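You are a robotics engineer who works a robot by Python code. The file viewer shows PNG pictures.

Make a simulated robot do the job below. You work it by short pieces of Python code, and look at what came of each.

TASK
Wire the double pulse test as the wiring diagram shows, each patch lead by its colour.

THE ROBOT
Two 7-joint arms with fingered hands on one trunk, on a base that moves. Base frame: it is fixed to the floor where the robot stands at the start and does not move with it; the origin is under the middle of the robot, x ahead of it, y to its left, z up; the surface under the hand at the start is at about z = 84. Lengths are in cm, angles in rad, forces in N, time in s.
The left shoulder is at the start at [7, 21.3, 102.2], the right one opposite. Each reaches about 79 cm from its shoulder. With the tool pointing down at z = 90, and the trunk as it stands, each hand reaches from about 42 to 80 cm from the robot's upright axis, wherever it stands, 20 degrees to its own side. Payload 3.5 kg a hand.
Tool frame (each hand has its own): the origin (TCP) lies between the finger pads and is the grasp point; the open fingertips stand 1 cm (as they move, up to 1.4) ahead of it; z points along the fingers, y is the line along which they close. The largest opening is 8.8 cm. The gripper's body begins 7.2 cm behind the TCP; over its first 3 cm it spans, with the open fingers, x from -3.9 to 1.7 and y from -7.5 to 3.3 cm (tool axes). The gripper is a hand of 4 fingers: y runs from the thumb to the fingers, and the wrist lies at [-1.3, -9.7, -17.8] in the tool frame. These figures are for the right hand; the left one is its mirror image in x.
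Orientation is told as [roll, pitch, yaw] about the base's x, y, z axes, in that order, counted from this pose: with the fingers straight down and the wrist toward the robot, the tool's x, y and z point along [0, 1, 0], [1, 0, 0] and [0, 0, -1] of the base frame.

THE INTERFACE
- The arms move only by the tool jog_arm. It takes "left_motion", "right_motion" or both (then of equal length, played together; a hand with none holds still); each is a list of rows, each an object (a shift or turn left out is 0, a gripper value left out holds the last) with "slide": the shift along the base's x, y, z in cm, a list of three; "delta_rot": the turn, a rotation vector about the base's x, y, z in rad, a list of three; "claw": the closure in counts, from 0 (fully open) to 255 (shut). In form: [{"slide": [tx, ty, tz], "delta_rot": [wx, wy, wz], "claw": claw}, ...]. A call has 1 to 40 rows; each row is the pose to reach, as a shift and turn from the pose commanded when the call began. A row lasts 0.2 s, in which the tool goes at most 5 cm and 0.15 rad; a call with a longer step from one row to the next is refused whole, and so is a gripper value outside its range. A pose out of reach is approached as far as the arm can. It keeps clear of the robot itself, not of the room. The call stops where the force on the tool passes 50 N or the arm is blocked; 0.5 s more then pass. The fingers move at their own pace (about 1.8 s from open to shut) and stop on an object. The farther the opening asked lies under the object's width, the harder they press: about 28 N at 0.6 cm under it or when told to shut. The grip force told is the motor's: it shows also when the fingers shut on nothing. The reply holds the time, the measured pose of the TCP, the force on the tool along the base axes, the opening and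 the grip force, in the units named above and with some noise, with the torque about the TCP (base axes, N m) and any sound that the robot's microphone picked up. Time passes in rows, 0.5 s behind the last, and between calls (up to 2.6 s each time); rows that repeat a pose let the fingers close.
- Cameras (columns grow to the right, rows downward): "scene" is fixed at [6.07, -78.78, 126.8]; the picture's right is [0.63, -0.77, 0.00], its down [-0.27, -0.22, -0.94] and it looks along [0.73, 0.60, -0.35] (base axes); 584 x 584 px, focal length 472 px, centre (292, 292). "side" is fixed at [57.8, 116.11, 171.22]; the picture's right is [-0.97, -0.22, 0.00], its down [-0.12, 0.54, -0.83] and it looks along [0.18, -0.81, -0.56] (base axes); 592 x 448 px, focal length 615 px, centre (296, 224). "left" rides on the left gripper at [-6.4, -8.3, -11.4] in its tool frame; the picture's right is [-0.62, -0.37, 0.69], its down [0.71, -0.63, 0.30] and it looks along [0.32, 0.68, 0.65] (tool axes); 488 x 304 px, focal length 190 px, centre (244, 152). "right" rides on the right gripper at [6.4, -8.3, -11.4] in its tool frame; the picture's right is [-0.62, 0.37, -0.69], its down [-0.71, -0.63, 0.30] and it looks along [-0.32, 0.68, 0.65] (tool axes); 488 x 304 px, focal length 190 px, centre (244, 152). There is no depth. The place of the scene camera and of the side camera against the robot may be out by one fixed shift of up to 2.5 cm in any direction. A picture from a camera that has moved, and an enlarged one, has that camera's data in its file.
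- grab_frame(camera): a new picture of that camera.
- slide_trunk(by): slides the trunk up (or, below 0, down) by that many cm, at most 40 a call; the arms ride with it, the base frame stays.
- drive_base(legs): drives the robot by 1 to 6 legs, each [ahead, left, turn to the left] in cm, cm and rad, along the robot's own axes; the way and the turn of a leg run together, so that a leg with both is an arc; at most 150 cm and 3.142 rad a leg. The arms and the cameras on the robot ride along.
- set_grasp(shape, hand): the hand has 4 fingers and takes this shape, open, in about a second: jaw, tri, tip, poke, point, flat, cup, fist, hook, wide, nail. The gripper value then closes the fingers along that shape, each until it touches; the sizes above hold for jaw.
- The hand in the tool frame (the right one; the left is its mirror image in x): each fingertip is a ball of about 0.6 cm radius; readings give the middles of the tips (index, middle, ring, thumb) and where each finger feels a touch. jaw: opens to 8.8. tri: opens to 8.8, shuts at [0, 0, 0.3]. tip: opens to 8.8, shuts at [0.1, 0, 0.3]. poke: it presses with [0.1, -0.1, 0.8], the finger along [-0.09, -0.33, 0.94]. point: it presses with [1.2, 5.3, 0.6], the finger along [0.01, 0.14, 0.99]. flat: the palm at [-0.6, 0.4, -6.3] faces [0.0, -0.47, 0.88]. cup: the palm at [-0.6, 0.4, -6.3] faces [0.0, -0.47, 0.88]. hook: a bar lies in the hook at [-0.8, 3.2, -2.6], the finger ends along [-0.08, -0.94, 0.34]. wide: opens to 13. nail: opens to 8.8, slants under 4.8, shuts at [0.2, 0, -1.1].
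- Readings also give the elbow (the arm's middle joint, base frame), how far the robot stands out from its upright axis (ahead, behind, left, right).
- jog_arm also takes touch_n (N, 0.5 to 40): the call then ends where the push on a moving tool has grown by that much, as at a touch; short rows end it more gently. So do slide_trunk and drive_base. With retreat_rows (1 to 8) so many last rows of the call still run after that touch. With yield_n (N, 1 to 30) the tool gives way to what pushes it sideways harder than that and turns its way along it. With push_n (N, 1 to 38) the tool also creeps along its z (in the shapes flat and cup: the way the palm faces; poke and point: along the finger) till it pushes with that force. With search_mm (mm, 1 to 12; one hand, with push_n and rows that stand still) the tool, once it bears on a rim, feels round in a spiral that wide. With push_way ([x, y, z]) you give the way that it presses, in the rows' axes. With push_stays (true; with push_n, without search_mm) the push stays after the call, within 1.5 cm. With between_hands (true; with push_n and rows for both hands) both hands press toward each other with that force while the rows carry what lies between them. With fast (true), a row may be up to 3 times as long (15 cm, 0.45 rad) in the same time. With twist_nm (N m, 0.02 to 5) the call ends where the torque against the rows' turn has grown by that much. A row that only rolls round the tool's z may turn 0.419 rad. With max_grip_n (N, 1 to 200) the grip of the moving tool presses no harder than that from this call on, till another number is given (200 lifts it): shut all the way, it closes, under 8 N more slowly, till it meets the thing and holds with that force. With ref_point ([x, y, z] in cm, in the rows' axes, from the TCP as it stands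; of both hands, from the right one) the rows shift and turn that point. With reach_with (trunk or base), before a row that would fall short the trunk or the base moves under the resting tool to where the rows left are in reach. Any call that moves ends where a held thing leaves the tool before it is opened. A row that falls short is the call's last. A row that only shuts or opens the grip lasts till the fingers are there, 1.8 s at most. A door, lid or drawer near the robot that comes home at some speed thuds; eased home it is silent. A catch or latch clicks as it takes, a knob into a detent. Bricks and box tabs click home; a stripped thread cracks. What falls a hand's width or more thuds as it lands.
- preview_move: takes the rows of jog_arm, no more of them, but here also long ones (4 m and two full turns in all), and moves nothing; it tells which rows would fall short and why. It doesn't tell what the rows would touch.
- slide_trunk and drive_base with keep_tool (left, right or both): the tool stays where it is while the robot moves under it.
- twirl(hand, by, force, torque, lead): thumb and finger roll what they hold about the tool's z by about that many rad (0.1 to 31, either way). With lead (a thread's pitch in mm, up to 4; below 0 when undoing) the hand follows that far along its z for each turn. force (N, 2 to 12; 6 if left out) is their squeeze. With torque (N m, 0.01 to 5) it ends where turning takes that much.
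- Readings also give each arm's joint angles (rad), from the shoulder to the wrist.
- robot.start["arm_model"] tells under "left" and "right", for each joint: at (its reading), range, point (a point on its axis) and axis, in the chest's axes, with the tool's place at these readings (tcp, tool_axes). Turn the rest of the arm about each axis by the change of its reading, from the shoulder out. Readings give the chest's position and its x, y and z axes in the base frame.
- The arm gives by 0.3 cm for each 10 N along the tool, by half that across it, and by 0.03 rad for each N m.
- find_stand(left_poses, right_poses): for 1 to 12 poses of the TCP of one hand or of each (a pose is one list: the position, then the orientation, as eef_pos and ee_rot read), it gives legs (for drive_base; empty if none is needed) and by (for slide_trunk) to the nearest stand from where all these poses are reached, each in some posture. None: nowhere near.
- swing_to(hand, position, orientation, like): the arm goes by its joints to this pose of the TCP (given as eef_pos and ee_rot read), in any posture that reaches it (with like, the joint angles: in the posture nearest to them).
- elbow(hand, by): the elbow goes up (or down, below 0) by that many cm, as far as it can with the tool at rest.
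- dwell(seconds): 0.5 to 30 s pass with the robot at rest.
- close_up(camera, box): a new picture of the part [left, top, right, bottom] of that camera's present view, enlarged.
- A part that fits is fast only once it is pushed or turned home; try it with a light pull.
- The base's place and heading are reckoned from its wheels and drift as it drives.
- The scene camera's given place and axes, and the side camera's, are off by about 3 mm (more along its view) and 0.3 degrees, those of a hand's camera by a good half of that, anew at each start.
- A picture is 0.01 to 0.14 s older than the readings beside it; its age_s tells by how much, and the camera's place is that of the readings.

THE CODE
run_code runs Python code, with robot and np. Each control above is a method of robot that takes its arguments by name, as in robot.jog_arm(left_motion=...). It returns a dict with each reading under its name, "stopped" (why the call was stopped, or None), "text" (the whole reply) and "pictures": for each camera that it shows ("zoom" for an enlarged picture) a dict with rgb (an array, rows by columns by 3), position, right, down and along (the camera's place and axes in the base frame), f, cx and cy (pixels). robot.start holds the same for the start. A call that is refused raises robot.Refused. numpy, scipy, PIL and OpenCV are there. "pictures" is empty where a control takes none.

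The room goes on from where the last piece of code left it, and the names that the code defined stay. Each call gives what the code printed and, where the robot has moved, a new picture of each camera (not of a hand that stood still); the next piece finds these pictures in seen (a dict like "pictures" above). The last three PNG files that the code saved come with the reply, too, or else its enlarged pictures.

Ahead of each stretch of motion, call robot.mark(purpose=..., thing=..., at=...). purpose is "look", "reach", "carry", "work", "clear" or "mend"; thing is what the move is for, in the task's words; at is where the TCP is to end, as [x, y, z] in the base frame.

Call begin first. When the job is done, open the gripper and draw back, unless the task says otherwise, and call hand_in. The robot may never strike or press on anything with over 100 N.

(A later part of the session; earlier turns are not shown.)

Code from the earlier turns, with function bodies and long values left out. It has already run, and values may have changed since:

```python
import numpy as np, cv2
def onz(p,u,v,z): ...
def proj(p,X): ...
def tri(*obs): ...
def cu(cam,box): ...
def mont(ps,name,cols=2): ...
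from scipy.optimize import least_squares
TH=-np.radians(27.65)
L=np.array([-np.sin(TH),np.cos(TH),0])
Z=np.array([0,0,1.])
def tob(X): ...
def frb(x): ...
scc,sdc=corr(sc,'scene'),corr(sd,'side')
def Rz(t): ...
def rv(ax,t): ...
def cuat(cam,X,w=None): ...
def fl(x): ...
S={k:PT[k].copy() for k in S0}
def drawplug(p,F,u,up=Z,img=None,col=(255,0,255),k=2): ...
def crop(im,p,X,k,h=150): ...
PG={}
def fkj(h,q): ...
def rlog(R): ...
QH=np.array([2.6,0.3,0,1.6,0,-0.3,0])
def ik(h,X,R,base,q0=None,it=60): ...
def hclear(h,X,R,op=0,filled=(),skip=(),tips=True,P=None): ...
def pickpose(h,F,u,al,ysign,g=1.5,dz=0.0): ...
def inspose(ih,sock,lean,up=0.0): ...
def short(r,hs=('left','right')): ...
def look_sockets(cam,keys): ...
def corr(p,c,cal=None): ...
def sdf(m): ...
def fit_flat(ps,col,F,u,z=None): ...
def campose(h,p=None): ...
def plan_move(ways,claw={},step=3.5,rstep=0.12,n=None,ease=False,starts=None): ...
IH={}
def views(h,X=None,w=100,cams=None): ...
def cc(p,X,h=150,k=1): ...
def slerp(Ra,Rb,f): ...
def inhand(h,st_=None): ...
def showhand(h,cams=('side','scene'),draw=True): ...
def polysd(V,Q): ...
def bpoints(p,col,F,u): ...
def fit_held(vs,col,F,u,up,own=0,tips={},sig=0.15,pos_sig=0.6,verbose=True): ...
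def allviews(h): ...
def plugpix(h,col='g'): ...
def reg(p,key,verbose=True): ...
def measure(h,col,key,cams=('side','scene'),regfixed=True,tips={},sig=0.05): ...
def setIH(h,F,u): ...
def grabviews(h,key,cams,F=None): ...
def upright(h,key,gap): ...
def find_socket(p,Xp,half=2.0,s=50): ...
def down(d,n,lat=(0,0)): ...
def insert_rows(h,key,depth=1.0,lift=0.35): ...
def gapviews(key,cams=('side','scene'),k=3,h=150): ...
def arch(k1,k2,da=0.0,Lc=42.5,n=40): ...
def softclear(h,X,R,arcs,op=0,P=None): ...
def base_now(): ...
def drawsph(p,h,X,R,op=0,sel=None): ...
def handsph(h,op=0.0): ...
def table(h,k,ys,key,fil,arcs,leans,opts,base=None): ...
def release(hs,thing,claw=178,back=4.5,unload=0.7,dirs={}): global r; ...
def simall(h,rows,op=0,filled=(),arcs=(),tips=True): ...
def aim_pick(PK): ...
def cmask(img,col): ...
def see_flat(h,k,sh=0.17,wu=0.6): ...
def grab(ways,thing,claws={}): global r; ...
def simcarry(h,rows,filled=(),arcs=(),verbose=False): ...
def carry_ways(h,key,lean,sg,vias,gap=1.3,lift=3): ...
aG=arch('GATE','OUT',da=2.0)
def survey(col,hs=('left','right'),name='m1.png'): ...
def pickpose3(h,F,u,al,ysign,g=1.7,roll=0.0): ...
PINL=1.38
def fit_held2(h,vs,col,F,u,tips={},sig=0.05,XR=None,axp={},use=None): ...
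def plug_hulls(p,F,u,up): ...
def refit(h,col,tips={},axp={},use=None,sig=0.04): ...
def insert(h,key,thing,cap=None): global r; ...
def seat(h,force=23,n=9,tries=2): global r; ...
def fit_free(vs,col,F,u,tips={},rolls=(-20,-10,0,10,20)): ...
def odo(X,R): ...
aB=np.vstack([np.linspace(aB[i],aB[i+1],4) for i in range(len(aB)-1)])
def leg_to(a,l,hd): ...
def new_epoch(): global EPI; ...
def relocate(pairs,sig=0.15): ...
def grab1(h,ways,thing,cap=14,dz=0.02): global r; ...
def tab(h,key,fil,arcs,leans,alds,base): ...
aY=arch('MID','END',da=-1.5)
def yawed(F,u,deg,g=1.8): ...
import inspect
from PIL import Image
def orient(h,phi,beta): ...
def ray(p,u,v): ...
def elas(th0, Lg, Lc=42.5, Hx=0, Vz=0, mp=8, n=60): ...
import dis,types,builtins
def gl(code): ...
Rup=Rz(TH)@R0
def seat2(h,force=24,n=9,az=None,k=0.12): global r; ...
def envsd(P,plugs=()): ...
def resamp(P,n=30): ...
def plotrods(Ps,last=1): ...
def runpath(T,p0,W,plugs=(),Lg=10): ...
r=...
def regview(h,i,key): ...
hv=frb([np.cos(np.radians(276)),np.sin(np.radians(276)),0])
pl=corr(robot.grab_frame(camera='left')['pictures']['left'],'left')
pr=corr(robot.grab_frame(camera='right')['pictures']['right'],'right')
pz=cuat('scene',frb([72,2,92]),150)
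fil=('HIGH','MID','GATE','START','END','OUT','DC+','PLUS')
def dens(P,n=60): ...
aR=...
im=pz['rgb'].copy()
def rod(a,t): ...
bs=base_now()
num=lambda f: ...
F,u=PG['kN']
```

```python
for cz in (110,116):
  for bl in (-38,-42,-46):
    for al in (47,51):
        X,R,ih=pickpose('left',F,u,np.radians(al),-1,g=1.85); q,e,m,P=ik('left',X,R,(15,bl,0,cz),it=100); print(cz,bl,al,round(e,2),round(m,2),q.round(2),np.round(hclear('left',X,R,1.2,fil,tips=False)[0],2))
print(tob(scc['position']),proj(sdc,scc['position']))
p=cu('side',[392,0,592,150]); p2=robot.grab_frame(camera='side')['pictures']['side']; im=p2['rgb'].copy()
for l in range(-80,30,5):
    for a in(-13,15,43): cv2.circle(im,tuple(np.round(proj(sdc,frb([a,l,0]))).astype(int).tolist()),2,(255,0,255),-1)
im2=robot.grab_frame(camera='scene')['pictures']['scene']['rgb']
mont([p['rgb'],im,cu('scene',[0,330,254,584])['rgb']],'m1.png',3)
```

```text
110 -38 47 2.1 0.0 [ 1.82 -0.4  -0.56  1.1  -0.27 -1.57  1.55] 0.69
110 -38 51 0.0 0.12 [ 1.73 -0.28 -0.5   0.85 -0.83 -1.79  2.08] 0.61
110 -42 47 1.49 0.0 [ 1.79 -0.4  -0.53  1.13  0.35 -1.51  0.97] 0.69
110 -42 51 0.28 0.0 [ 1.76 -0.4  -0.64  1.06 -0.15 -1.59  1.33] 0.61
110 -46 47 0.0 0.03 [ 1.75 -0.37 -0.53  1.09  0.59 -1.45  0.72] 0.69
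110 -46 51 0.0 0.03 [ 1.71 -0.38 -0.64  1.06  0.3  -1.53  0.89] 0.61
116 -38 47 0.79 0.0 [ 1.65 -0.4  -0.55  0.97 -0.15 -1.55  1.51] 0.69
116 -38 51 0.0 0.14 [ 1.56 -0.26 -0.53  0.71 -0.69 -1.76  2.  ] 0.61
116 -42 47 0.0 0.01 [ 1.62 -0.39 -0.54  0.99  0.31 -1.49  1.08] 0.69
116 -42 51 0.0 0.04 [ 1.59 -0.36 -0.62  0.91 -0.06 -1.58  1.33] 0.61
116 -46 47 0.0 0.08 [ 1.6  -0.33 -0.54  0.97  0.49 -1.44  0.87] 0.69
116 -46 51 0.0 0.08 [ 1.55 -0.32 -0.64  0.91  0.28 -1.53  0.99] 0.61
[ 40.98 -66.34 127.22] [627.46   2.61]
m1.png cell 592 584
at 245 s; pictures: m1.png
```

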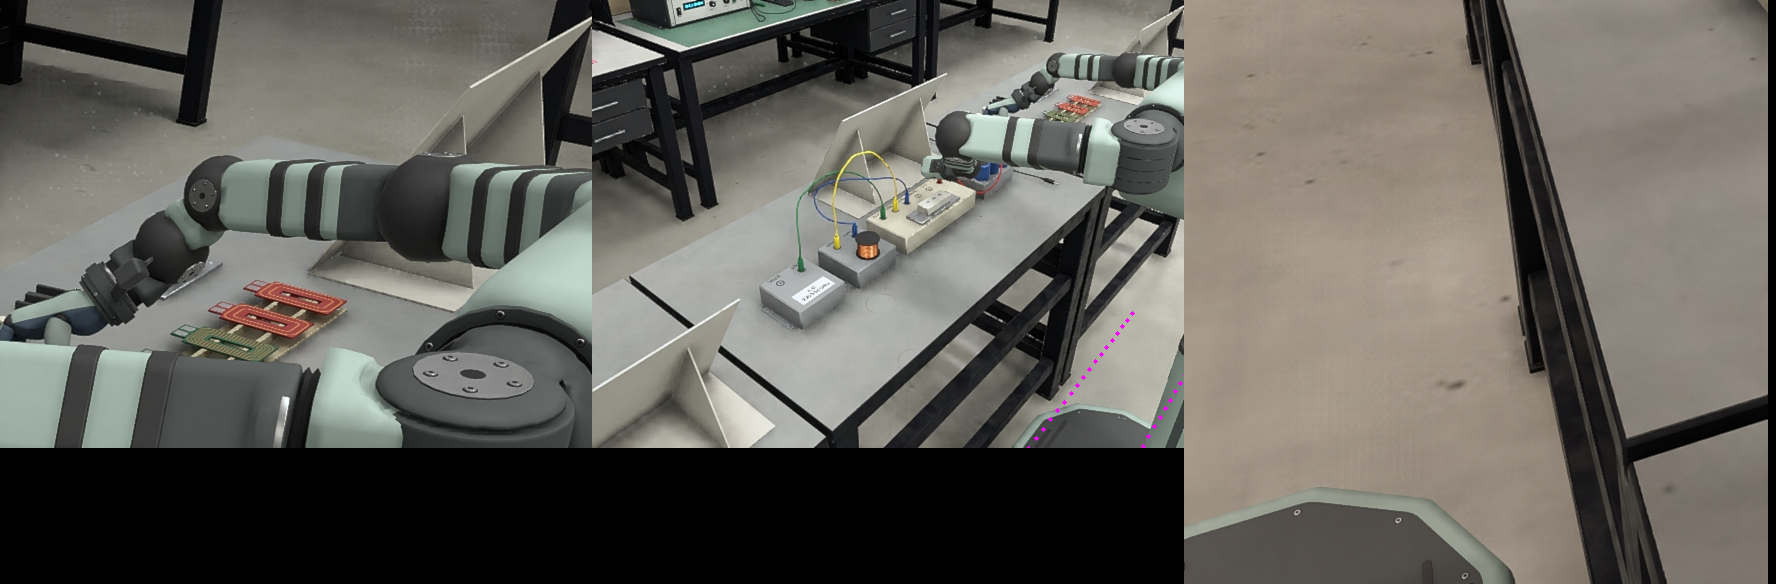

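```python
bs=base_now()
Fk,uk=PG['kN']; ps=[cuat('scene',Fk-uk*1.4),cuat('side',Fk-uk*1.4)]; F,u,e=fit_flat(ps,'k',Fk,uk); print(tob(F),tob(u),e)
mont([crop(drawplug(p,F,u,k=2),p,F-u*1.4,2,200) for p in ps],'m1.png',2)
X,R,IH['right']=pickpose('right',F,u,np.radians(-3),1,g=1.7); q,e,m,P=ik('right',X,R,bs,it=100); print(round(e,2),round(m,2),q.round(2),hclear('right',X,R,1.2,fil,tips=False,P=P),softclear('right',X,R,[aR],1.2,P))
for a,l,z,ph,be in [(59.5,-16,95,190,0),(58,-17,110,222,3),(57,-16,122,250,10),(57,-13,128,265,15),(57,0,128,270,15),(57,20,128,270,15),(57,33,128,270,15),(57,40,128,270,15),(57,40,128,270,25),(56,25,118,270,12),(55,10,103,270,5),(54,-5.5,85,270,0)]:
    q,e,m,P=ik('right',frb([a,l,z]),orient('right',ph,be),bs,q,it=60); print((a,l,z,ph,be),round(e,2),round(m,2),q.round(2),tob(P[3]).round(0))
for l in (36,40,44):
  for az in (60,90,120):
    uu=frb([np.cos(np.radians(az)),np.sin(np.radians(az)),0]); X_,R_,ih=pickpose('left',frb([56,l,84.65]),uu,np.radians(51),-1,g=1.85); q,e,m,P=ik('left',X_,R_,bs,it=100); print('left',l,az,round(e,2),round(m,2),q.round(2))
```

```text
[ 58.63 -15.37  84.66] [-1.  0.  0.] 1.6784138269743332
m1.png cell 400 400
0.0 0.33 [ 1.78 -0.07  0.02  1.66  0.65 -0.1   1.59] (1.2501586291183162, 'table') 3.977519866535567
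(59.5, -16, 95, 190, 0) 0.0 0.34 [ 2.13 -0.07 -0.01  1.99  0.59 -0.    1.42] [ 48.  -2. 140.]
(58, -17, 110, 222, 3) 0.0 0.17 [ 2.73 -0.07 -0.31  2.34  0.11  0.16  0.65] [ 36.  -3. 153.]
(57, -16, 122, 250, 10) 0.0 0.12 [ 2.85 -0.25 -0.95  2.24 -0.83 -0.19  0.09] [ 32.   1. 154.]
(57, -13, 128, 265, 15) 0.0 0.09 [ 2.88 -0.2  -1.03  2.06 -1.15 -0.4   0.1 ] [ 31.  -0. 155.]
(57, 0, 128, 270, 15) 3.3 0.0 [ 2.97 -0.4  -0.7   2.2  -1.09 -0.33  0.3 ] [ 29.   6. 154.]
(57, 20, 128, 270, 15) 0.0 0.25 [ 2.72  0.28  1.19  2.01  0.9  -0.28  0.4 ] [ 35. -10. 153.]
(57, 33, 128, 270, 15) 0.0 0.26 [ 2.7  -0.14  1.23  1.62  0.88 -0.37  0.51] [ 35.   3. 152.]
(57, 40, 128, 270, 15) 0.0 0.02 [ 2.68 -0.38  1.23  1.31  0.9  -0.47  0.48] [ 35.  10. 150.]
(57, 40, 128, 270, 25) 0.0 0.14 [ 2.66 -0.26  1.23  1.5   0.76 -0.29  0.65] [ 36.   6. 151.]
(56, 25, 118, 270, 12) 0.0 0.28 [ 2.69 -0.04  1.05  2.07  0.71 -0.07  0.66] [ 36.  -0. 152.]
(55, 10, 103, 270, 5) 0.0 0.09 [ 2.49 -0.07  0.54  2.42  0.45  0.52  0.54] [ 42.  -0. 148.]
(54, -5.5, 85, 270, 0) 0.0 0.36 [ 1.82  0.38  0.01  2.16 -0.28  0.92 -0.56] [ 49. -15. 131.]
left 36 60 7.36 0.0 [ 1.37 -0.4   0.19  1.89  1.47  0.76  0.64]
left 36 90 2.51 0.0 [ 1.44 -0.4   0.41  1.55  1.47  0.32  0.38]
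left 36 120 3.8 0.0 [ 1.36 -0.4   0.33  1.04  1.47 -0.18  0.21]
left 40 60 6.43 0.0 [ 1.35 -0.4   0.07  1.95  1.47  0.82  0.74]
left 40 90 0.17 0.0 [ 1.47 -0.4   0.34  1.66  1.46  0.37  0.44]
left 40 120 0.99 0.0 [ 1.43 -0.4   0.29  1.21  1.41 -0.15  0.3 ]
left 44 60 5.27 0.0 [ 1.3  -0.4  -0.08  1.98  1.47  0.9   0.84]
left 44 90 0.0 0.03 [ 1.49 -0.38  0.23  1.75  1.37  0.42  0.5 ]
left 44 120 0.0 0.03 [ 1.48 -0.38  0.21  1.35  1.3  -0.13  0.37]
at 245 s; pictures: m1.png
```

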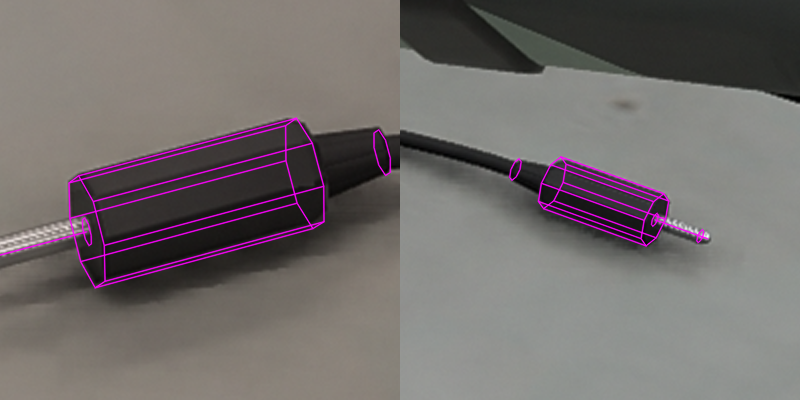

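```python
PG['kN']=(F,u)
X,R,ih=pickpose('left',F,u,np.radians(50),-1,g=1.85)
for cz in (126,114):
  for hd in (0,-20,-40,-60):
    o=[]
    for bl in (0,-10,-20,-30,-40,-50):
        best=None
        for q0 in (QH,[1.5,-0.3,-0.6,0.9,0.3,-1.5,1.0]):
            q,e,m,P=ik('left',X,R,(15,bl,np.radians(hd),cz),q0,it=60)
            if best is None or m-e>best[0]: best=(m-e,q)
        o.append(f"{bl}:{best[0]:.2f}")
    print(cz,hd,' '.join(o))
print('neighbour stand',tob(onz(sdc,497,92,84.05)),tob(onz(sdc,552,104,84.05)),tob(onz(sdc,480,108,84.05)))
```

```text
126 0 0:-22.33 -10:-14.71 -20:-7.37 -30:-1.98 -40:-0.06 -50:0.11
126 -20 0:-7.78 -10:-2.86 -20:0.23 -30:0.26 -40:0.40 -50:0.58
126 -40 0:-1.70 -10:0.38 -20:0.52 -30:0.66 -40:0.82 -50:1.00
126 -60 0:0.40 -10:0.68 -20:0.89 -30:0.99 -40:1.06 -50:1.17
114 0 0:-21.12 -10:-13.14 -20:-6.58 -30:0.04 -40:0.03 -50:0.14
114 -20 0:-5.81 -10:-0.21 -20:0.14 -30:0.18 -40:0.33 -50:0.50
114 -40 0:0.09 -10:0.36 -20:0.46 -30:0.58 -40:0.73 -50:0.92
114 -60 0:0.40 -10:0.64 -20:0.74 -30:0.68 -40:0.74 -50:0.92
neighbour stand [ 81.49 -86.93  84.05] [ 61.27 -89.06  84.05] [ 79.44 -68.83  84.05]
at 245 s; pictures: none, as the robot has not moved
```

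```python
ST1=(14,-24,np.radians(-22),126.3); ST2=(15,-7,0,126.3); bs=base_now()
def rebase(X,R,b0,b1):
    """pose held by the arm at base b0, as it stands when the base is at b1"""
    Q=Rz(b1[2]-b0[2]); return frb([b1[0],b1[1],b1[3]])+Q@(X-frb([b0[0],b0[1],b0[3]])),Q@R
Xp,Rp,IH['left']=pickpose('left',F,u,np.radians(50),-1,g=1.85)
q,e,m,P=ik('left',Xp,Rp,ST1,it=100); print('pick',round(e,2),round(m,2),q.round(2),tob(P[3]).round(0),hclear('left',Xp,Rp,1.2,fil,tips=False,P=P))
for z,be in ((92,0),(100,0),(106,0),(106,10),(106,20)):
    X=Xp+Z*(z-85); R=orient('left',180,be); q,e,m,P=ik('left',X,R,ST1,q,it=60); o=[]
    for f in np.linspace(0,1,9):
        b=(bs[0]+(14-bs[0])*f+8*f*(1-f),bs[1]+(-24-bs[1])*f,ST1[2]*f,126.3); X_,R_=rebase(X,R,ST1,b); P_=np.array([rebase(p_,R,ST1,b)[0] for p_ in P]); o.append((hclear('left',X_,R_,1.2,fil,P=P_)[0],softclear('left',X_,R_,[aG,aB,aY,aR],1.2,P_)))
    print(z,be,round(e,2),round(m,2),q.round(2),np.min(o,0).round(1))
def losight(P,X,R,h,c,T):
    s=handsph(h,1.2); W=np.vstack([X+s[:,:3]@R.T]+[P[i]+(P[j]-P[i])*t for i,j in((1,3),(3,4)) for t in np.linspace(0,1,8)]); rad=np.r_[s[:,3],[6.5]*8,[5.5]*8]
    d=(T-c)/np.linalg.norm(T-c); v=W-c; t=np.clip(v@d,0,np.linalg.norm(T-c)); return float((np.linalg.norm(v-t[:,None]*d,axis=1)-rad).min())
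Rr=campose('right')[1]; Rpk=pickpose('right',frb([55,-7,84.65]),-L,np.radians(45),1)[1]; out=[]
for nm,R in(('now',Rr),('up',Rup),('half',slerp(Rup,Rpk,0.5))):
  for a in(52,58):
    for l in(-24,-32,-40):
      for z in(95,102):
        X=frb([a,l,z]); q,e,m,P=ik('right',X,R,ST2,r['right_joint angles'],it=60)
        if e<0.1: out.append((round(losight(P,X,R,'right',scc['position'],S['DC-']+Z*2),1),round(m,2),nm,a,l,z))
print(sorted(out)[::-1][:14])
```

```text
pick 0.0 0.27 [ 1.39 -0.13 -0.35  0.77 -0.04 -1.62  1.7 ] [ 54. -20. 118.] (0.6470149703721677, 'table')
92 0 0.0 0.22 [ 1.65 -0.18 -0.37  1.07 -0.2  -1.57  1.79] [0.1 1.2]
100 0 0.0 0.18 [ 1.87 -0.22 -0.41  1.25 -0.39 -1.61  1.88] [7.2 3. ]
106 0 0.0 0.21 [ 2.01 -0.2  -0.42  1.3  -0.65 -1.7   2.08] [13.1  3.8]
106 10 0.0 0.07 [ 2.12 -0.33 -0.42  1.49 -0.28 -1.49  1.8 ] [14.  5.]
106 20 0.0 0.17 [ 2.22 -0.23 -0.02  1.59  0.74 -1.29  1.24] [14.   6.7]
[(7.7, 0.06, 'half', 52, -32, 95), (7.3, 0.04, 'up', 52, -24, 95), (7.1, 0.14, 'half', 52, -24, 95), (6.0, 0.23, 'now', 52, -24, 95), (5.9, 0.08, 'half', 52, -40, 95), (5.7, 0.36, 'now', 52, -32, 95), (5.5, 0.56, 'now', 52, -40, 95), (4.9, 0.06, 'up', 52, -32, 95), (4.4, 0.01, 'half', 52, -24, 102), (4.1, 0.16, 'up', 52, -40, 95), (3.7, 0.3, 'half', 58, -24, 95), (3.2, 0.25, 'up', 58, -24, 95), (3.1, 0.27, 'half', 58, -32, 95), (3.0, 0.09, 'now', 52, -24, 102)]
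at 245 s; pictures: none, as the robot has not moved
```

```python
XL,RL=rebase(Xp+Z*19,Rp,ST1,(bs[0],bs[1],bs[2],126.3)); print(tob(XL)); X0,Rn=campose('left')
ways={'left':[(frb([69,20,102]),slerp(Rn,RL,0.15)),(frb([60,32,105]),slerp(Rn,RL,0.55)),(XL,RL)],'right':[(frb([72,-15,99]),Rr),(frb([60,-13,98]),Rr),(frb([52,-8,95.5]),Rr)]}
mv=plan_move(ways,claw={'left':178},step=3.3,rstep=0.125,ease=1); print(len(mv['left_motion']),simall('left',mv['left_motion'],1.2,fil,[aG,aB,aY,aR]),simall('right',mv['right_motion'],1.2,fil,[aR]))
pv=robot.preview_move(**mv)['text']; print(pv[:400])
```

```text
[ 55.33  42.82 103.9 ]
19 (4.8, 'mod', 4.2) (4.2, 'cap', 5.9)
every row is in reach
left fingertips at the last pose, as now bent (base frame): [[69.0, 14.1, 103.7], [71.7, 11.5, 107.0], [71.3, 11.3, 108.6], [68.8, 10.2, 103.7]]
right fingertips at the last pose, as now bent (base frame): [[44.1, -31.6, 95.3], [40.9, -33.9, 98.3], [40.1, -35.1, 98.1], [40.4, -30.3, 95.3]]
at 245 s; pictures: scene, side
```

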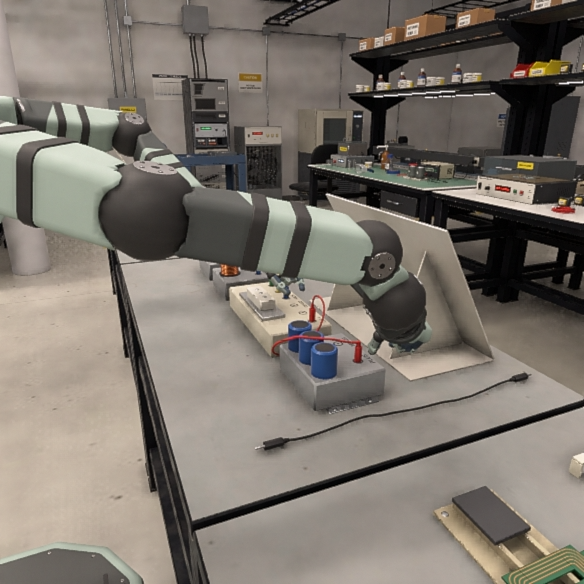

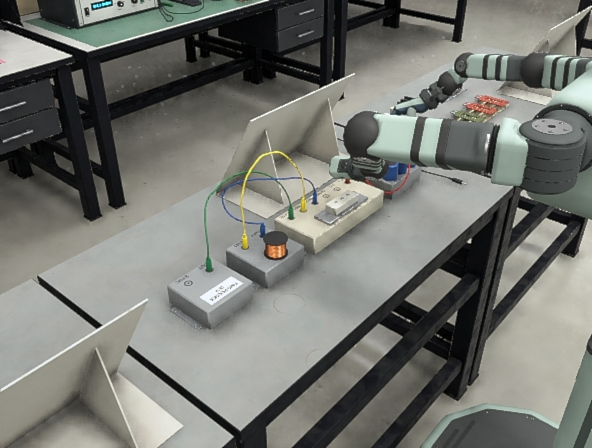

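```python
q=np.array([1.39,-0.13,-0.35,0.77,-0.04,-1.62,1.7])
for a,l,z,ph,be in [(60,-15.5,88,180,0),(58,-16,96,172,3),(56,-16.5,105,158,8),(55,-17,114,138,13),(55,-17,120,118,18),(55,-17,123,100,22),(55,-17,123.5,85,25),(55,-17,123.5,75,25)]:
    q,e,m,P=ik('left',frb([a,l,z]),orient('left',ph,be),ST1,q,it=60); print((a,l,z,ph,be),round(e,2),round(m,2),q.round(2),tob(P[3]).round(0))
X,R=rebase(frb([55,-17,123.5]),orient('left',80,25),ST1,ST2); print(tob(X))
X,R=inspose(IH['left'],S['DC-'],122,0); q,e,m,P=ik('left',X,R,ST2); print('DC-',round(e,2),round(m,2),q.round(2))
```

```text
(60, -15.5, 88, 180, 0) 0.0 0.24 [ 1.53 -0.16 -0.36  0.97 -0.18 -1.56  1.81] [ 54. -21. 123.]
(58, -16, 96, 172, 3) 0.0 0.06 [ 1.86 -0.34 -0.22  1.4   0.37 -1.39  1.31] [ 50. -26. 132.]
(56, -16.5, 105, 158, 8) 0.0 0.12 [ 2.17 -0.28  0.23  1.66  1.16 -1.12  0.77] [ 48. -24. 140.]
(55, -17, 114, 138, 13) 0.0 0.12 [ 2.56 -0.28  0.44  1.93  1.18 -0.97  0.63] [ 41. -22. 148.]
(55, -17, 120, 118, 18) 0.0 0.13 [ 2.84 -0.15  0.62  2.11  1.21 -0.78  0.45] [ 36. -17. 153.]
(55, -17, 123, 100, 22) 0.02 0.0 [ 2.97  0.05  0.77  2.26  1.25 -0.61  0.3 ] [ 35. -10. 155.]
(55, -17, 123.5, 85, 25) 0.09 0.0 [ 2.97  0.29  0.92  2.38  1.32 -0.46  0.17] [ 37.  -4. 155.]
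(55, -17, 123.5, 75, 25) 0.06 0.0 [ 2.97  0.4   0.98  2.45  1.32 -0.38  0.05] [ 38.  -1. 154.]
[ 50.39  14.85 123.5 ]
DC- 0.0 0.78 [ 1.78  0.38  0.15  1.41 -0.26  0.43  0.35]
at 245 s; pictures: none, as the robot has not moved
```

```python
robot.mark(purpose='reach',thing='black patch lead, near plug',at=fl(Xp+Z*19))
r=robot.jog_arm(**mv); short(r)
ok=not r['stopped'] and np.linalg.norm(campose('left')[0]-XL)<1
if ok:
    lg=leg_to(*ST1[:3]); print(lg); r=robot.drive_base(legs=[lg]); new_epoch(); short(r); print(base_now())
```

```text
t 250.1 stopped: None
  left [ 55.77  42.8  103.95] F [ 0.32 -0.4  -0.7 ] w 2.57 grip 0.0 q [ 1.81 -0.37 -0.42  1.18  0.95 -1.74  0.6 ] tips [0.07, 1.9, 0.36] [-0.06, -2.0, 0.36]
  right [52.04 -8.15 95.42] F [-0.4  -0.32  0.  ] w 2.68 grip 0.0 q [ 0.53  1.63  1.96  2.17  0.16 -0.05 -1.15] tips [0.04, 1.91, 0.36] [0.05, -1.99, 0.3]
  > left joints allow a turn about the tool's z of: [3.142, -0.349]
  > right joints allow a turn about the tool's z of: [4.538, -1.571]
[6.761027426817657, -40.80058627962932, -0.3851521346725367]
t 253.3 stopped: None
  left [ 61.05 -15.59 104.04] F [ 0.7   0.82 -0.3 ] w 2.57 grip 0.1 q [ 1.81 -0.37 -0.42  1.18  0.95 -1.74  0.6 ] tips [0.07, 1.9, 0.36] [-0.06, -2.0, 0.36]
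  right [ 38.62 -61.4   95.42] F [-0.1   0.62  0.1 ] w 2.68 grip 0.0 q [ 0.52  1.63  1.96  2.17  0.16 -0.05 -1.15] tips [0.04, 1.91, 0.36] [0.05, -1.99, 0.3]
(np.float64(13.806756129421244), np.float64(-24.263643279249898), np.float64(-0.3810290943438568), np.float64(126.7))
at 253 s; pictures: scene, right, left, side
```

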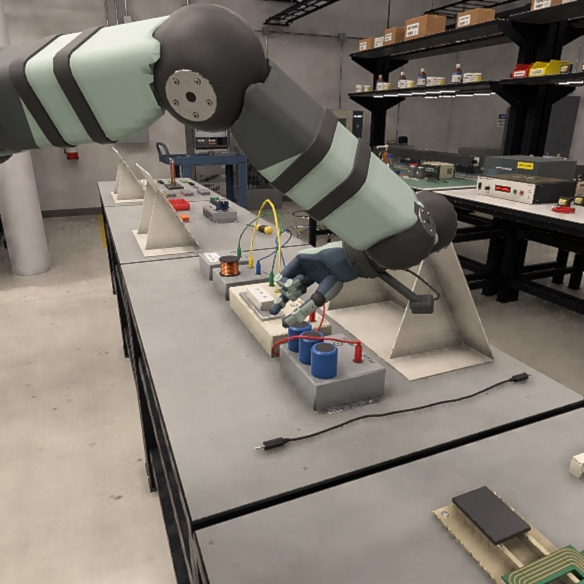

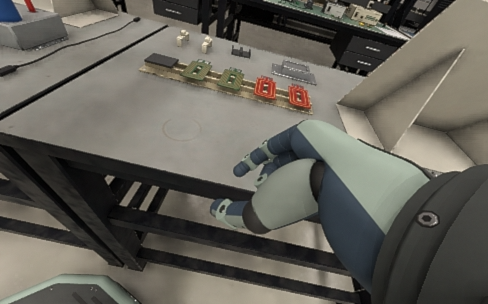

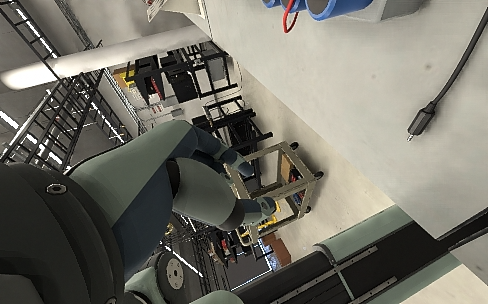

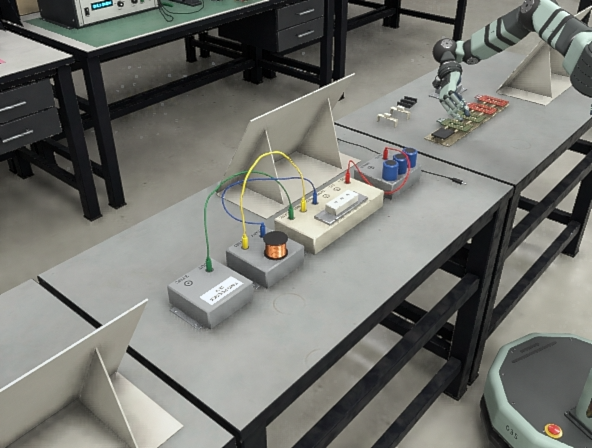

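```python
Fk,uk=PG['kN']; p=cuat('left',Fk-uk*1.2); F2,u2,e=fit_flat([p],'k',Fk,uk); print(tob(F2),tob(u2),e,tob(F2-Fk))
im1=drawplug(p,F2,u2,k=1)
if e<1.5 and np.linalg.norm(F2-Fk)<1.5:
    relocate([(F2-u2*1.4,Fk-uk*1.4)]); X0,Rn=campose('left'); print(tob(X0))
    mv=plan_move({'left':[(Xp+Z*3.5,Rp)]},step=2.6,ease=1); print(simall('left',mv['left_motion'],1.2,fil,[aR]))
    pv=robot.preview_move(**mv)['text']; print(pv[:200])
    if 'every row' in pv:
        robot.mark(purpose='reach',thing='black near plug',at=fl(Xp+Z*3.5))
        r=robot.jog_arm(**mv); short(r,['left'])
        ways,ims=aim_pick({'left':('kN',-1,50,1.85)}); mont([im1]+ims,'m1.png',2)
else: mont([im1],'m1.png',1)
```

```text
[ 58.43 -15.35  84.66] [-1.  0.  0.] 0.848657682514287 [-0.2   0.02  0.  ]
drift step [ 0.13 -0.  ] 0.07
[ 61.44 -15.61 104.08]
(3.5, 'table', 9.3)
every row is in reach
left fingertips at the last pose, as now bent (base frame): [[46.9, -39.7, 88.0], [48.4, -43.1, 91.4], [48.0, -43.1, 92.9], [45.2, -43.2, 88.0]]
t 255.1 stopped: None
  left [ 60.36 -15.26  88.36] F [ 0.   0.  -0.6] w 2.57 grip 0.0 q [ 1.39 -0.23 -0.35  0.78  0.83 -1.65  0.89] tips [0.07, 1.9, 0.36] [-0.06, -2.0, 0.36]
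  > left joints allow a turn about the tool's z of: [3.142, -0.349]
kN seen [ 59.2  -15.66  84.66] -> [ 58.72 -15.37  84.46] [-1.   -0.01  0.  ] fit 1.56 was [ 58.63 -15.37  84.66]
left [ 60.69 -15.31  88.4 ] -> [ 60.77 -15.32  84.73] [ 0.01 -0.27  0.94]
m1.png cell 488 304
at 255 s; pictures: scene, left, side, m1.png
```

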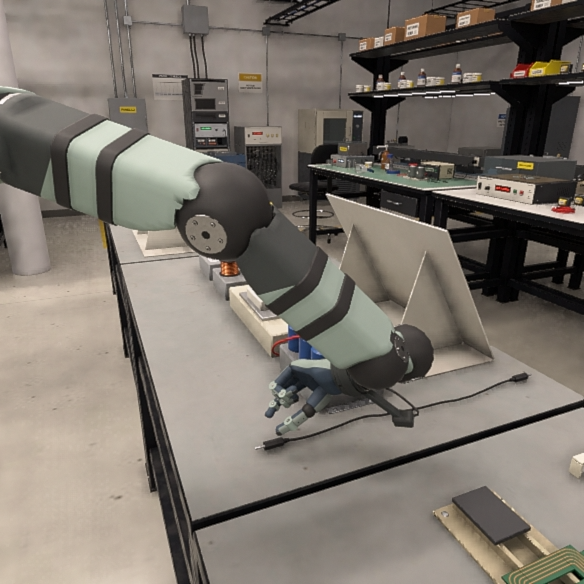

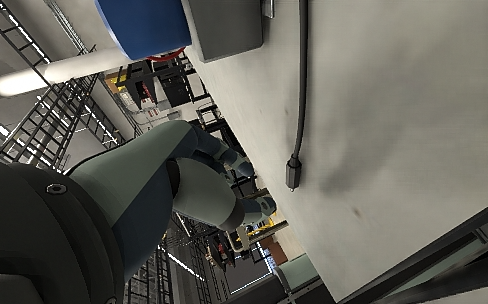

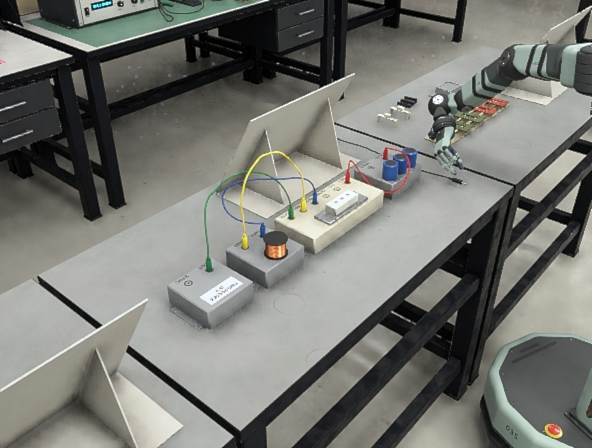

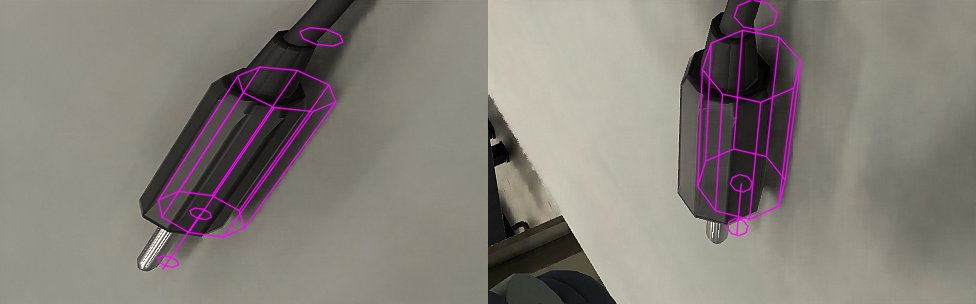

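```python
pk=cuat('left',Fk-uk*1.0); im=cv2.resize(pk['rgb'][:,120:360],None,fx=3,fy=3,interpolation=cv2.INTER_CUBIC); im=(255*(im/255.)**0.7).astype(np.uint8)
Image.fromarray(im).save('m1.png')
```

```text
at 255 s; pictures: m1.png
```

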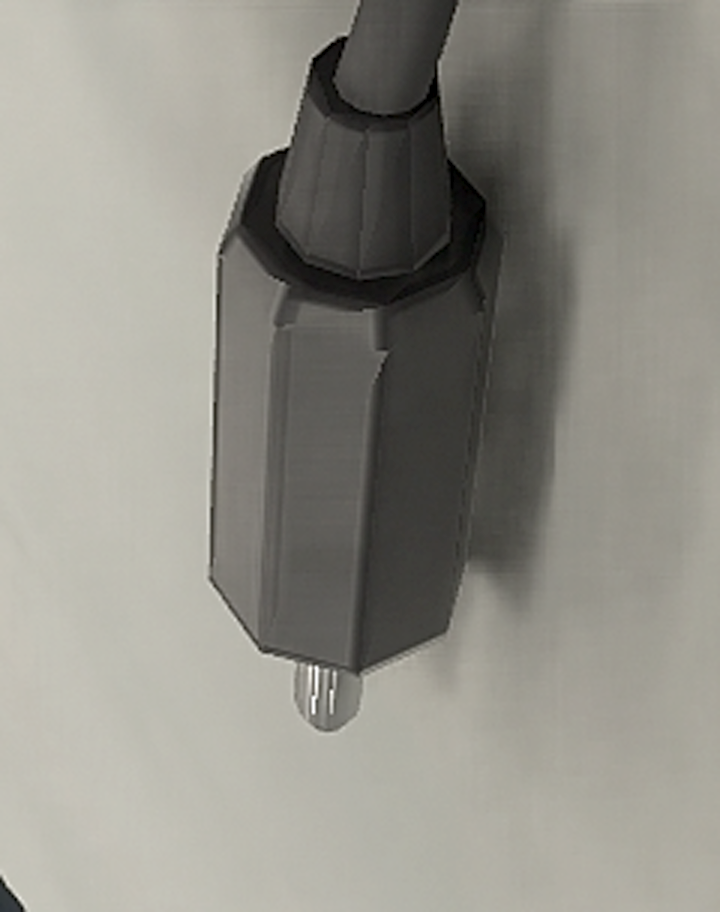

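```python
def fit_manual(p,sil,pin,boot,F,u,sig=(0.25,0.25,0.15)):
    sc_=p['f']/((F-p['position'])@p['along']); sil=np.array(sil,float)
    def mk(x): return F+frb(x[:3]),rv(Z,x[3])@u
    def rs(x):
        Fx,ux=mk(x); o=[polysd(proj(p,plug_hulls(p,Fx,ux,Z)[0]),sil)/sc_/0.02,x[:3]/sig,[x[3]/0.05]]
        if pin is not None: o.append((proj(p,Fx+ux*(PINL-0.2))-pin)/sc_/0.025)
        if boot is not None: o.append((proj(p,Fx-ux*3.68)-boot)/sc_/0.05)
        return np.concatenate(o)
    s=least_squares(rs,np.zeros(4)); Fx,ux=mk(s.x); print('manual',tob(Fx),tob(ux),'res',s.fun.round(1)); return Fx,ux
cv_=lambda P:np.array(P,float)/3+[120,0]
F3,u3=fit_manual(pk,cv_([(219,260),(214,400),(210,570),(237,616),(263,650),(358,673),(405,652),(447,630),(482,420),(500,250)]),cv_((327,697)),cv_((378,83)),Fk,uk)
mont([drawplug(pk,F3,u3,k=2)],'m1.png',1)
X,R,IH['left']=pickpose('left',F3,u3,np.radians(50),-1,g=1.85,dz=0.0); X0,Rn=campose('left'); print(tob(X0),'->',tob(X),np.degrees(rlog(R@Rn.T)))
```

```text
manual [ 58.44 -15.16  84.67] [-1. -0.  0.] res [-0.4 -0.1 -0.2  0.   0.1 -0.3 -0.4 -0.  -0.1 -0.6 -0.8  0.8  0.1  0.1  0.2 -0.6 -0.6 -0.4]
m1.png cell 976 608
[ 60.69 -15.31  88.4 ] -> [ 60.49 -15.16  84.9 ] [ 0.01 -0.27  0.51]
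at 255 s; pictures: m1.png
```

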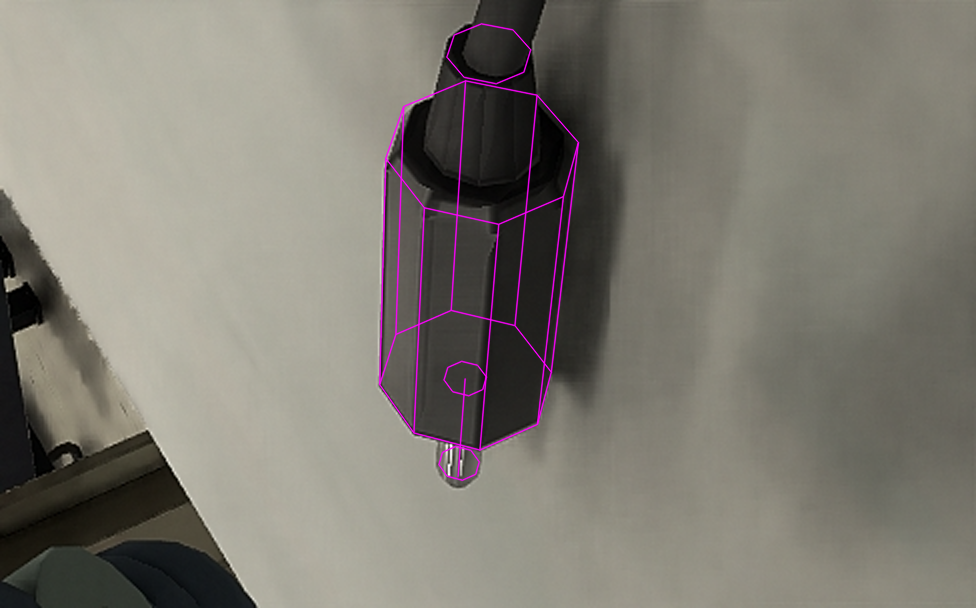

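```python
X=X+R[:,1]*0.02; ways={'left':[(X+Z*2.2,R),(X,R)]}
grab1('left',ways,'black near plug',cap=14,dz=0.0)
```

```text
t 257.1 stopped: None
  left [ 60.09 -14.94  84.85] F [1.54 1.37 3.  ] w 0.37 grip 1.3 q [ 1.26 -0.2  -0.4   0.61  0.73 -1.7   1.  ] tips [0.06, 1.16, 0.47] [-0.01, -1.22, 0.37]
  > left_mean force: [0.74, 0.4, 2.35]
  > left_touch: [[-0.18, 1.22, 0.97], -, -, [-0.03, -0.63, 0.33]]
  > right_mean force: [0.14, 0.0, -0.04]
  > left joints allow a turn about the tool's z of: [3.142, -0.175]
[ 60.4  -15.02  84.87]
m1.png cell 300 300
at 257 s; pictures: scene, left, side, m1.png
```

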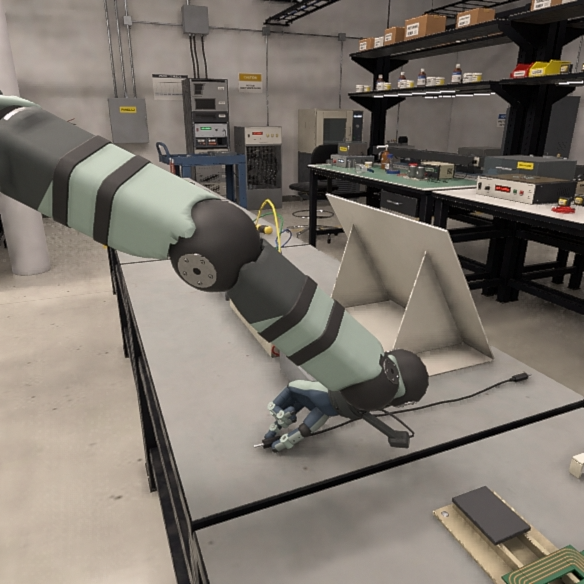

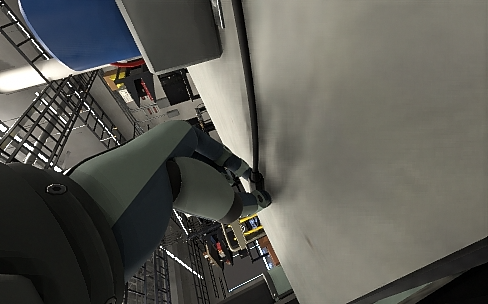

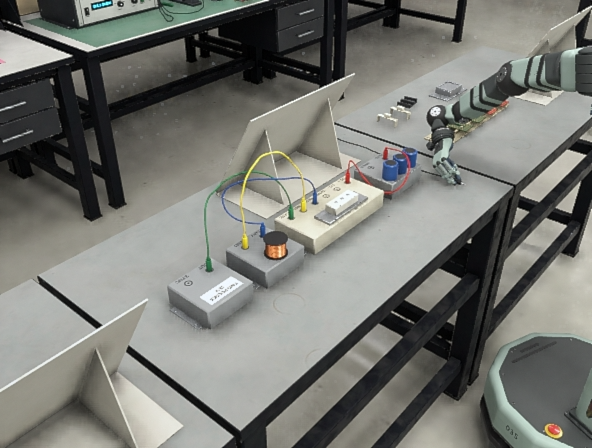

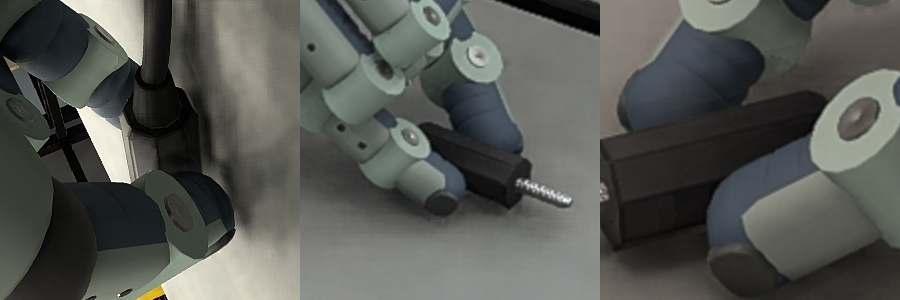

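```python
bs=base_now(); print(bs); q=np.array(r['left_joint angles'])
W=[(60,-15.3,88,180,0),(58.5,-16,96,172,3),(57,-17,105,158,8),(56.5,-17.5,114,138,14),(57.5,-18,120.5,116,20),(58.5,-18,124,98,25),(59,-17.5,125,84,27)]
for a,l,z,ph,be in W:
    q,e,m,P=ik('left',frb([a,l,z]),orient('left',ph,be),bs,q,it=60); print((a,l,z,ph,be),round(e,2),round(m,2),q.round(2))
X0,Rn=campose('left'); wl=[(X0+Z*1.2,Rn)]+[(frb([a,l,z]),orient('left',ph,be)) for a,l,z,ph,be in W]
mv=plan_move({'left':wl},claw={'left':255},step=2.2,rstep=0.09,ease=1); rows=[{'claw':255},{'claw':255},{'slide':[0,0,0.4],'claw':255}]+mv['left_motion']; print(len(rows))
pv=robot.preview_move(left_motion=rows)['text']; print(pv[:300])
_=simcarry('left',mv['left_motion'],fil,[aR],True)
```

```text
(np.float64(13.88942514639378), np.float64(-24.141308355238827), np.float64(-0.3808881047790389), np.float64(126.72))
(60, -15.3, 88, 180, 0) 0.0 0.21 [ 1.5  -0.19 -0.31  0.94  0.23 -1.57  1.46]
(58.5, -16, 96, 172, 3) 0.0 0.07 [ 1.82 -0.33 -0.2   1.34  0.49 -1.4   1.2 ]
(57, -17, 105, 158, 8) 0.0 0.09 [ 2.13 -0.31  0.18  1.58  1.16 -1.15  0.72]
(56.5, -17.5, 114, 138, 14) 0.0 0.11 [ 2.52 -0.29  0.4   1.87  1.19 -0.95  0.6 ]
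(57.5, -18, 120.5, 116, 20) 0.0 0.16 [ 2.8  -0.15  0.57  2.04  1.19 -0.73  0.4 ]
(58.5, -18, 124, 98, 25) 0.0 0.03 [ 2.93  0.07  0.69  2.15  1.21 -0.53  0.2 ]
(59, -17.5, 125, 84, 27) 0.0 0.01 [ 2.96  0.29  0.77  2.24  1.25 -0.38  0.01]
28
every row is in reach
left fingertips at the last pose, as now bent (base frame): [[44.8, -43.3, 124.4], [43.1, -43.4, 128.9], [43.4, -42.4, 130.0], [42.9, -42.0, 124.6]]
2.4ta/2.3ta/9.5 4.8ta/4.7ta/9.9 6.7ca/7.3ta/11.0 8.8ca/9.9ta/12.5 11.1ca/12.5ta/14.3 13.4ca/15.1ca/16.1 15.8ca/17.0ca/18.2 18.1ca/18.9ca/20.4 20.2ca/20.6ca/22.3 22.1ca/22.5ca/24.0 24.0ca/24.5ca/25.8 25.4ca/25.8ca/27.2 26.6ca/26.8ca/28.4 27.8ca/27.8ca/29.5 29.0ca/28.9ca/30.7 30.0ca/29.8ca/31.7 30.7ca/30.2ca/32.4 31.4ca/30.7ca/33.1 32.0ca/31.2ca/33.7 32.6ca/31.6ca/34.3 32.8ca/31.7ca/34.5 33.0ca/31.8ca/34.6 33.1ca/31.9ca/34.7 33.2ca/31.9ca/34.8 33.3ca/32.0ca/34.9
at 257 s; pictures: scene, side
```

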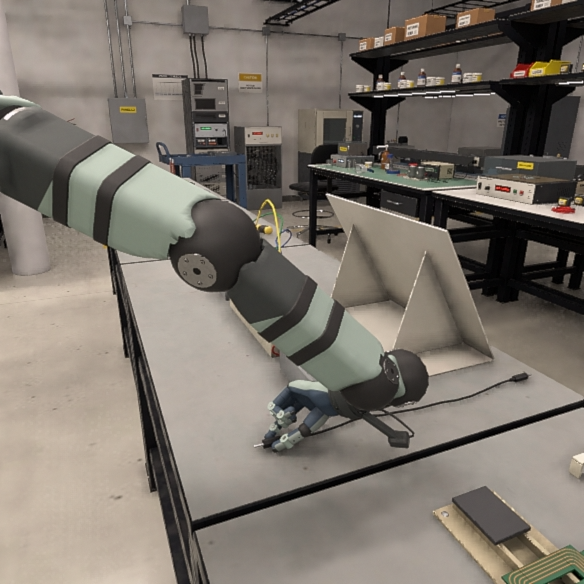

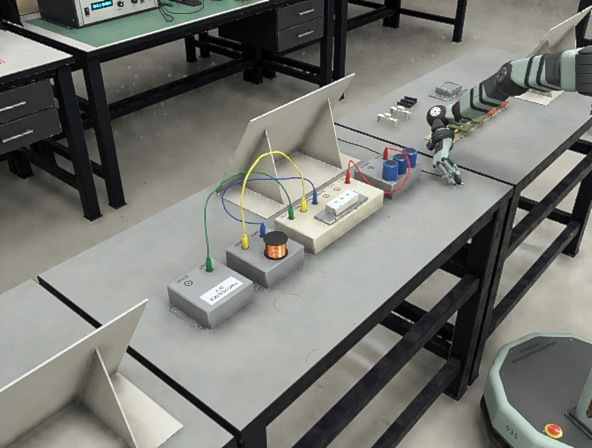

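```python
robot.mark(purpose='carry',thing='black patch lead',at=fl(wl[-1][0]))
r=robot.jog_arm(left_motion=rows,max_grip_n=14); short(r,['left'])
X,R=campose('left'); vs=views('left',X,100,['side','scene']); mont([cc(vs[0],X,200),cc(vs[1],X,200,k=2),cc(vs[2],X,200,k=1)],'m1.png',3)
```

```text
t 263.2 stopped: None
  left [ 58.61 -17.48 124.98] F [-1.08  0.11  0.  ] w 0.3 grip 6.3 q [ 2.97  0.3   0.8   2.25  1.25 -0.39  0.02] tips [-0.12, 0.8, 0.44] [-0.01, -1.22, 0.37]
  > left_touch: [[-0.11, 0.52, 0.41], -, -, [-0.12, -0.69, 0.33]]
  > left joints allow a turn about the tool's z of: [3.316, -1.047]
m1.png cell 400 400
at 263 s; pictures: scene, left, side, m1.png
```

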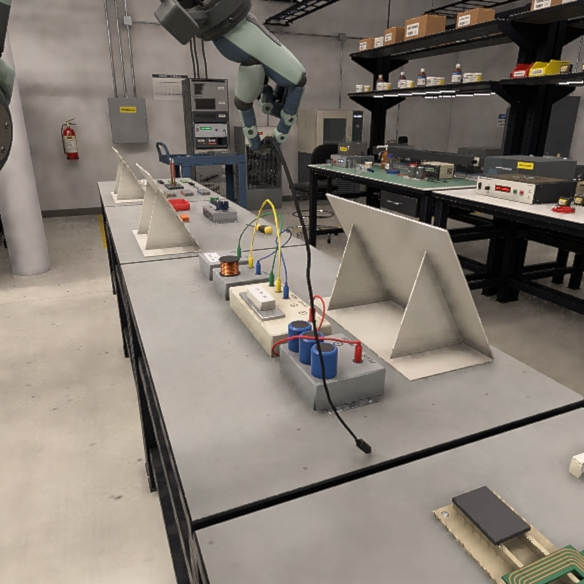

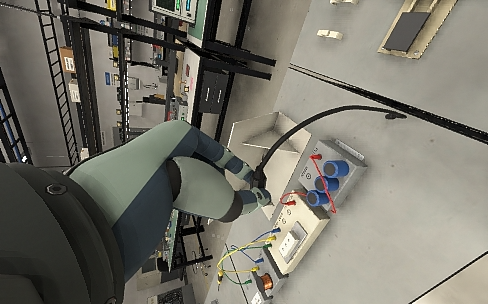

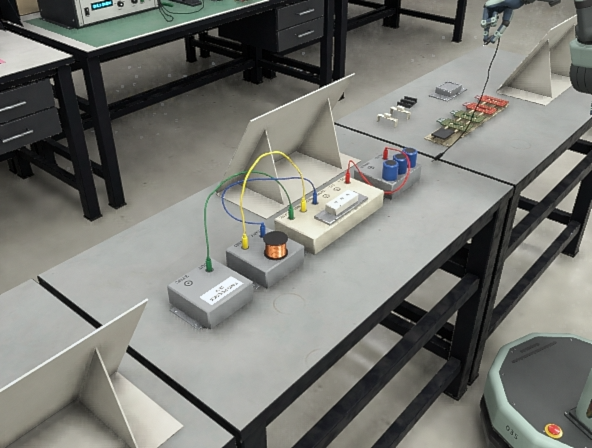

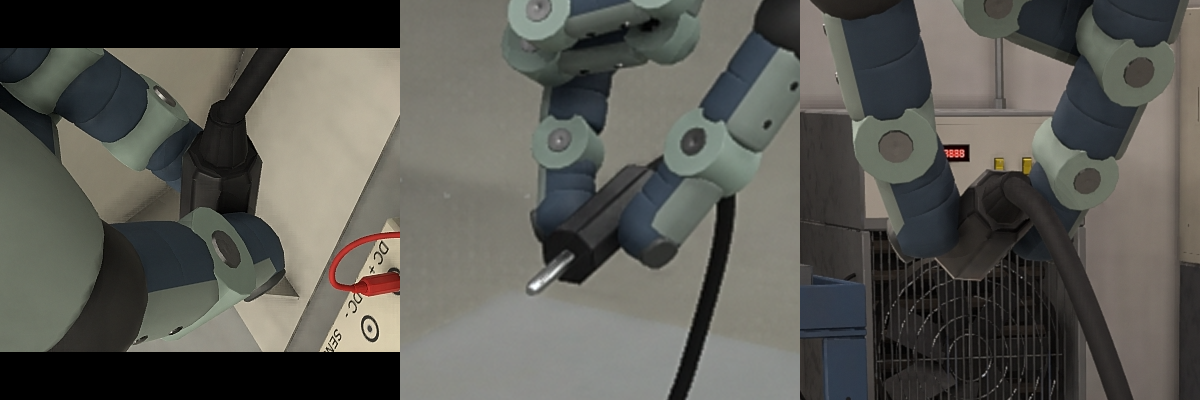

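```python
Xg,e=tri((scc,364,446),(sdc,438,157)); print('free plug',tob(Xg),e); bs=base_now(); XL,RL=campose('left'); XR,RR=campose('right')
for bl in (-17,-14,-11):
    b=(15.3,bl,0,bs[3]); X,R=rebase(XL,RL,bs,b); Xr,Rr_=rebase(XR,RR,bs,b); _,_,_,P=ik('right',Xr,Rr_,b,r['right_joint angles'],it=11)
    X2,R2=inspose(IH['left'],S['DC-'],122,0); q,e,m,P2=ik('left',X2,R2,b); print(bl,tob(X),'DC-',round(e,2),round(m,2),q.round(2),'LOS',round(losight(P,Xr,Rr_,'right',scc['position'],S['DC-']+Z*2),1),'own',round(losight(P2,X2+Z*3,R2,'left',scc['position'],S['DC-']+Z*1),1))
```

```text
free plug [ 70.28 -22.23  86.1 ] [0.04, 0.04]
-17 [ 54.69   5.78 125.02] DC- 0.0 0.99 [ 1.72  0.59  0.12  1.24 -0.41  0.23  0.21] LOS 5.3 own 2.6
-14 [ 54.69   8.78 125.02] DC- 0.0 0.93 [ 1.74  0.53  0.12  1.31 -0.37  0.3   0.24] LOS 4.9 own 2.6
-11 [ 54.69  11.78 125.02] DC- 0.0 0.87 [ 1.76  0.47  0.13  1.37 -0.33  0.37  0.28] LOS 4.7 own 2.6
at 266 s; pictures: none, as the robot has not moved
```

```python
lg=leg_to(15.3,-17,0); print(lg)
robot.mark(purpose='carry',thing='black patch lead',at=fl(frb([54.7,5.8,125])))
r=robot.drive_base(legs=[lg]); new_epoch(); short(r); print(base_now())
o=look_sockets('left',['MINUS','DC-','SENSE']); o2=look_sockets('right',['MINUS','DC-']); mont([v[3] for v in o.values()]+[v[3] for v in o2.values()],'m1.png',5)
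```

```text
[0.03932212945408948, 7.3799874857502035, 0.3810290943438568]
t 267.6 stopped: None
  left [ 54.47   5.74 125.02] F [-0.25 -1.03 -0.1 ] w 0.31 grip 6.3 q [ 2.97  0.3   0.79  2.25  1.25 -0.4   0.02] tips [-0.11, 0.84, 0.56] [-0.17, -1.14, 0.23]
  right [ 52.43 -42.17  95.45] F [-0.23  0.22 -0.3 ] w 2.68 grip 0.1 q [ 0.53  1.62  1.96  2.17  0.17 -0.05 -1.15] tips [0.04, 1.91, 0.36] [0.05, -1.99, 0.3]
  > left_touch: [[-0.16, 0.59, 0.39], -, -, [-0.04, -0.6, 0.29]]
(np.float64(15.401591400953121), np.float64(-17.07226646693657), np.float64(0.006055922290504223), np.float64(126.73))
left MINUS 0.8 [0.15 0.57 0.  ]
left DC- 0.7 [-0.11  0.97  0.  ]
left SENSE 0 [ 0.1  -0.34  0.  ]
right MINUS 0 [0.7 0.7 0. ]
right DC- 0 [-0.06 -0.22  0.  ]
m1.png cell 240 240
at 268 s; pictures: scene, right, left, side, m1.png
```

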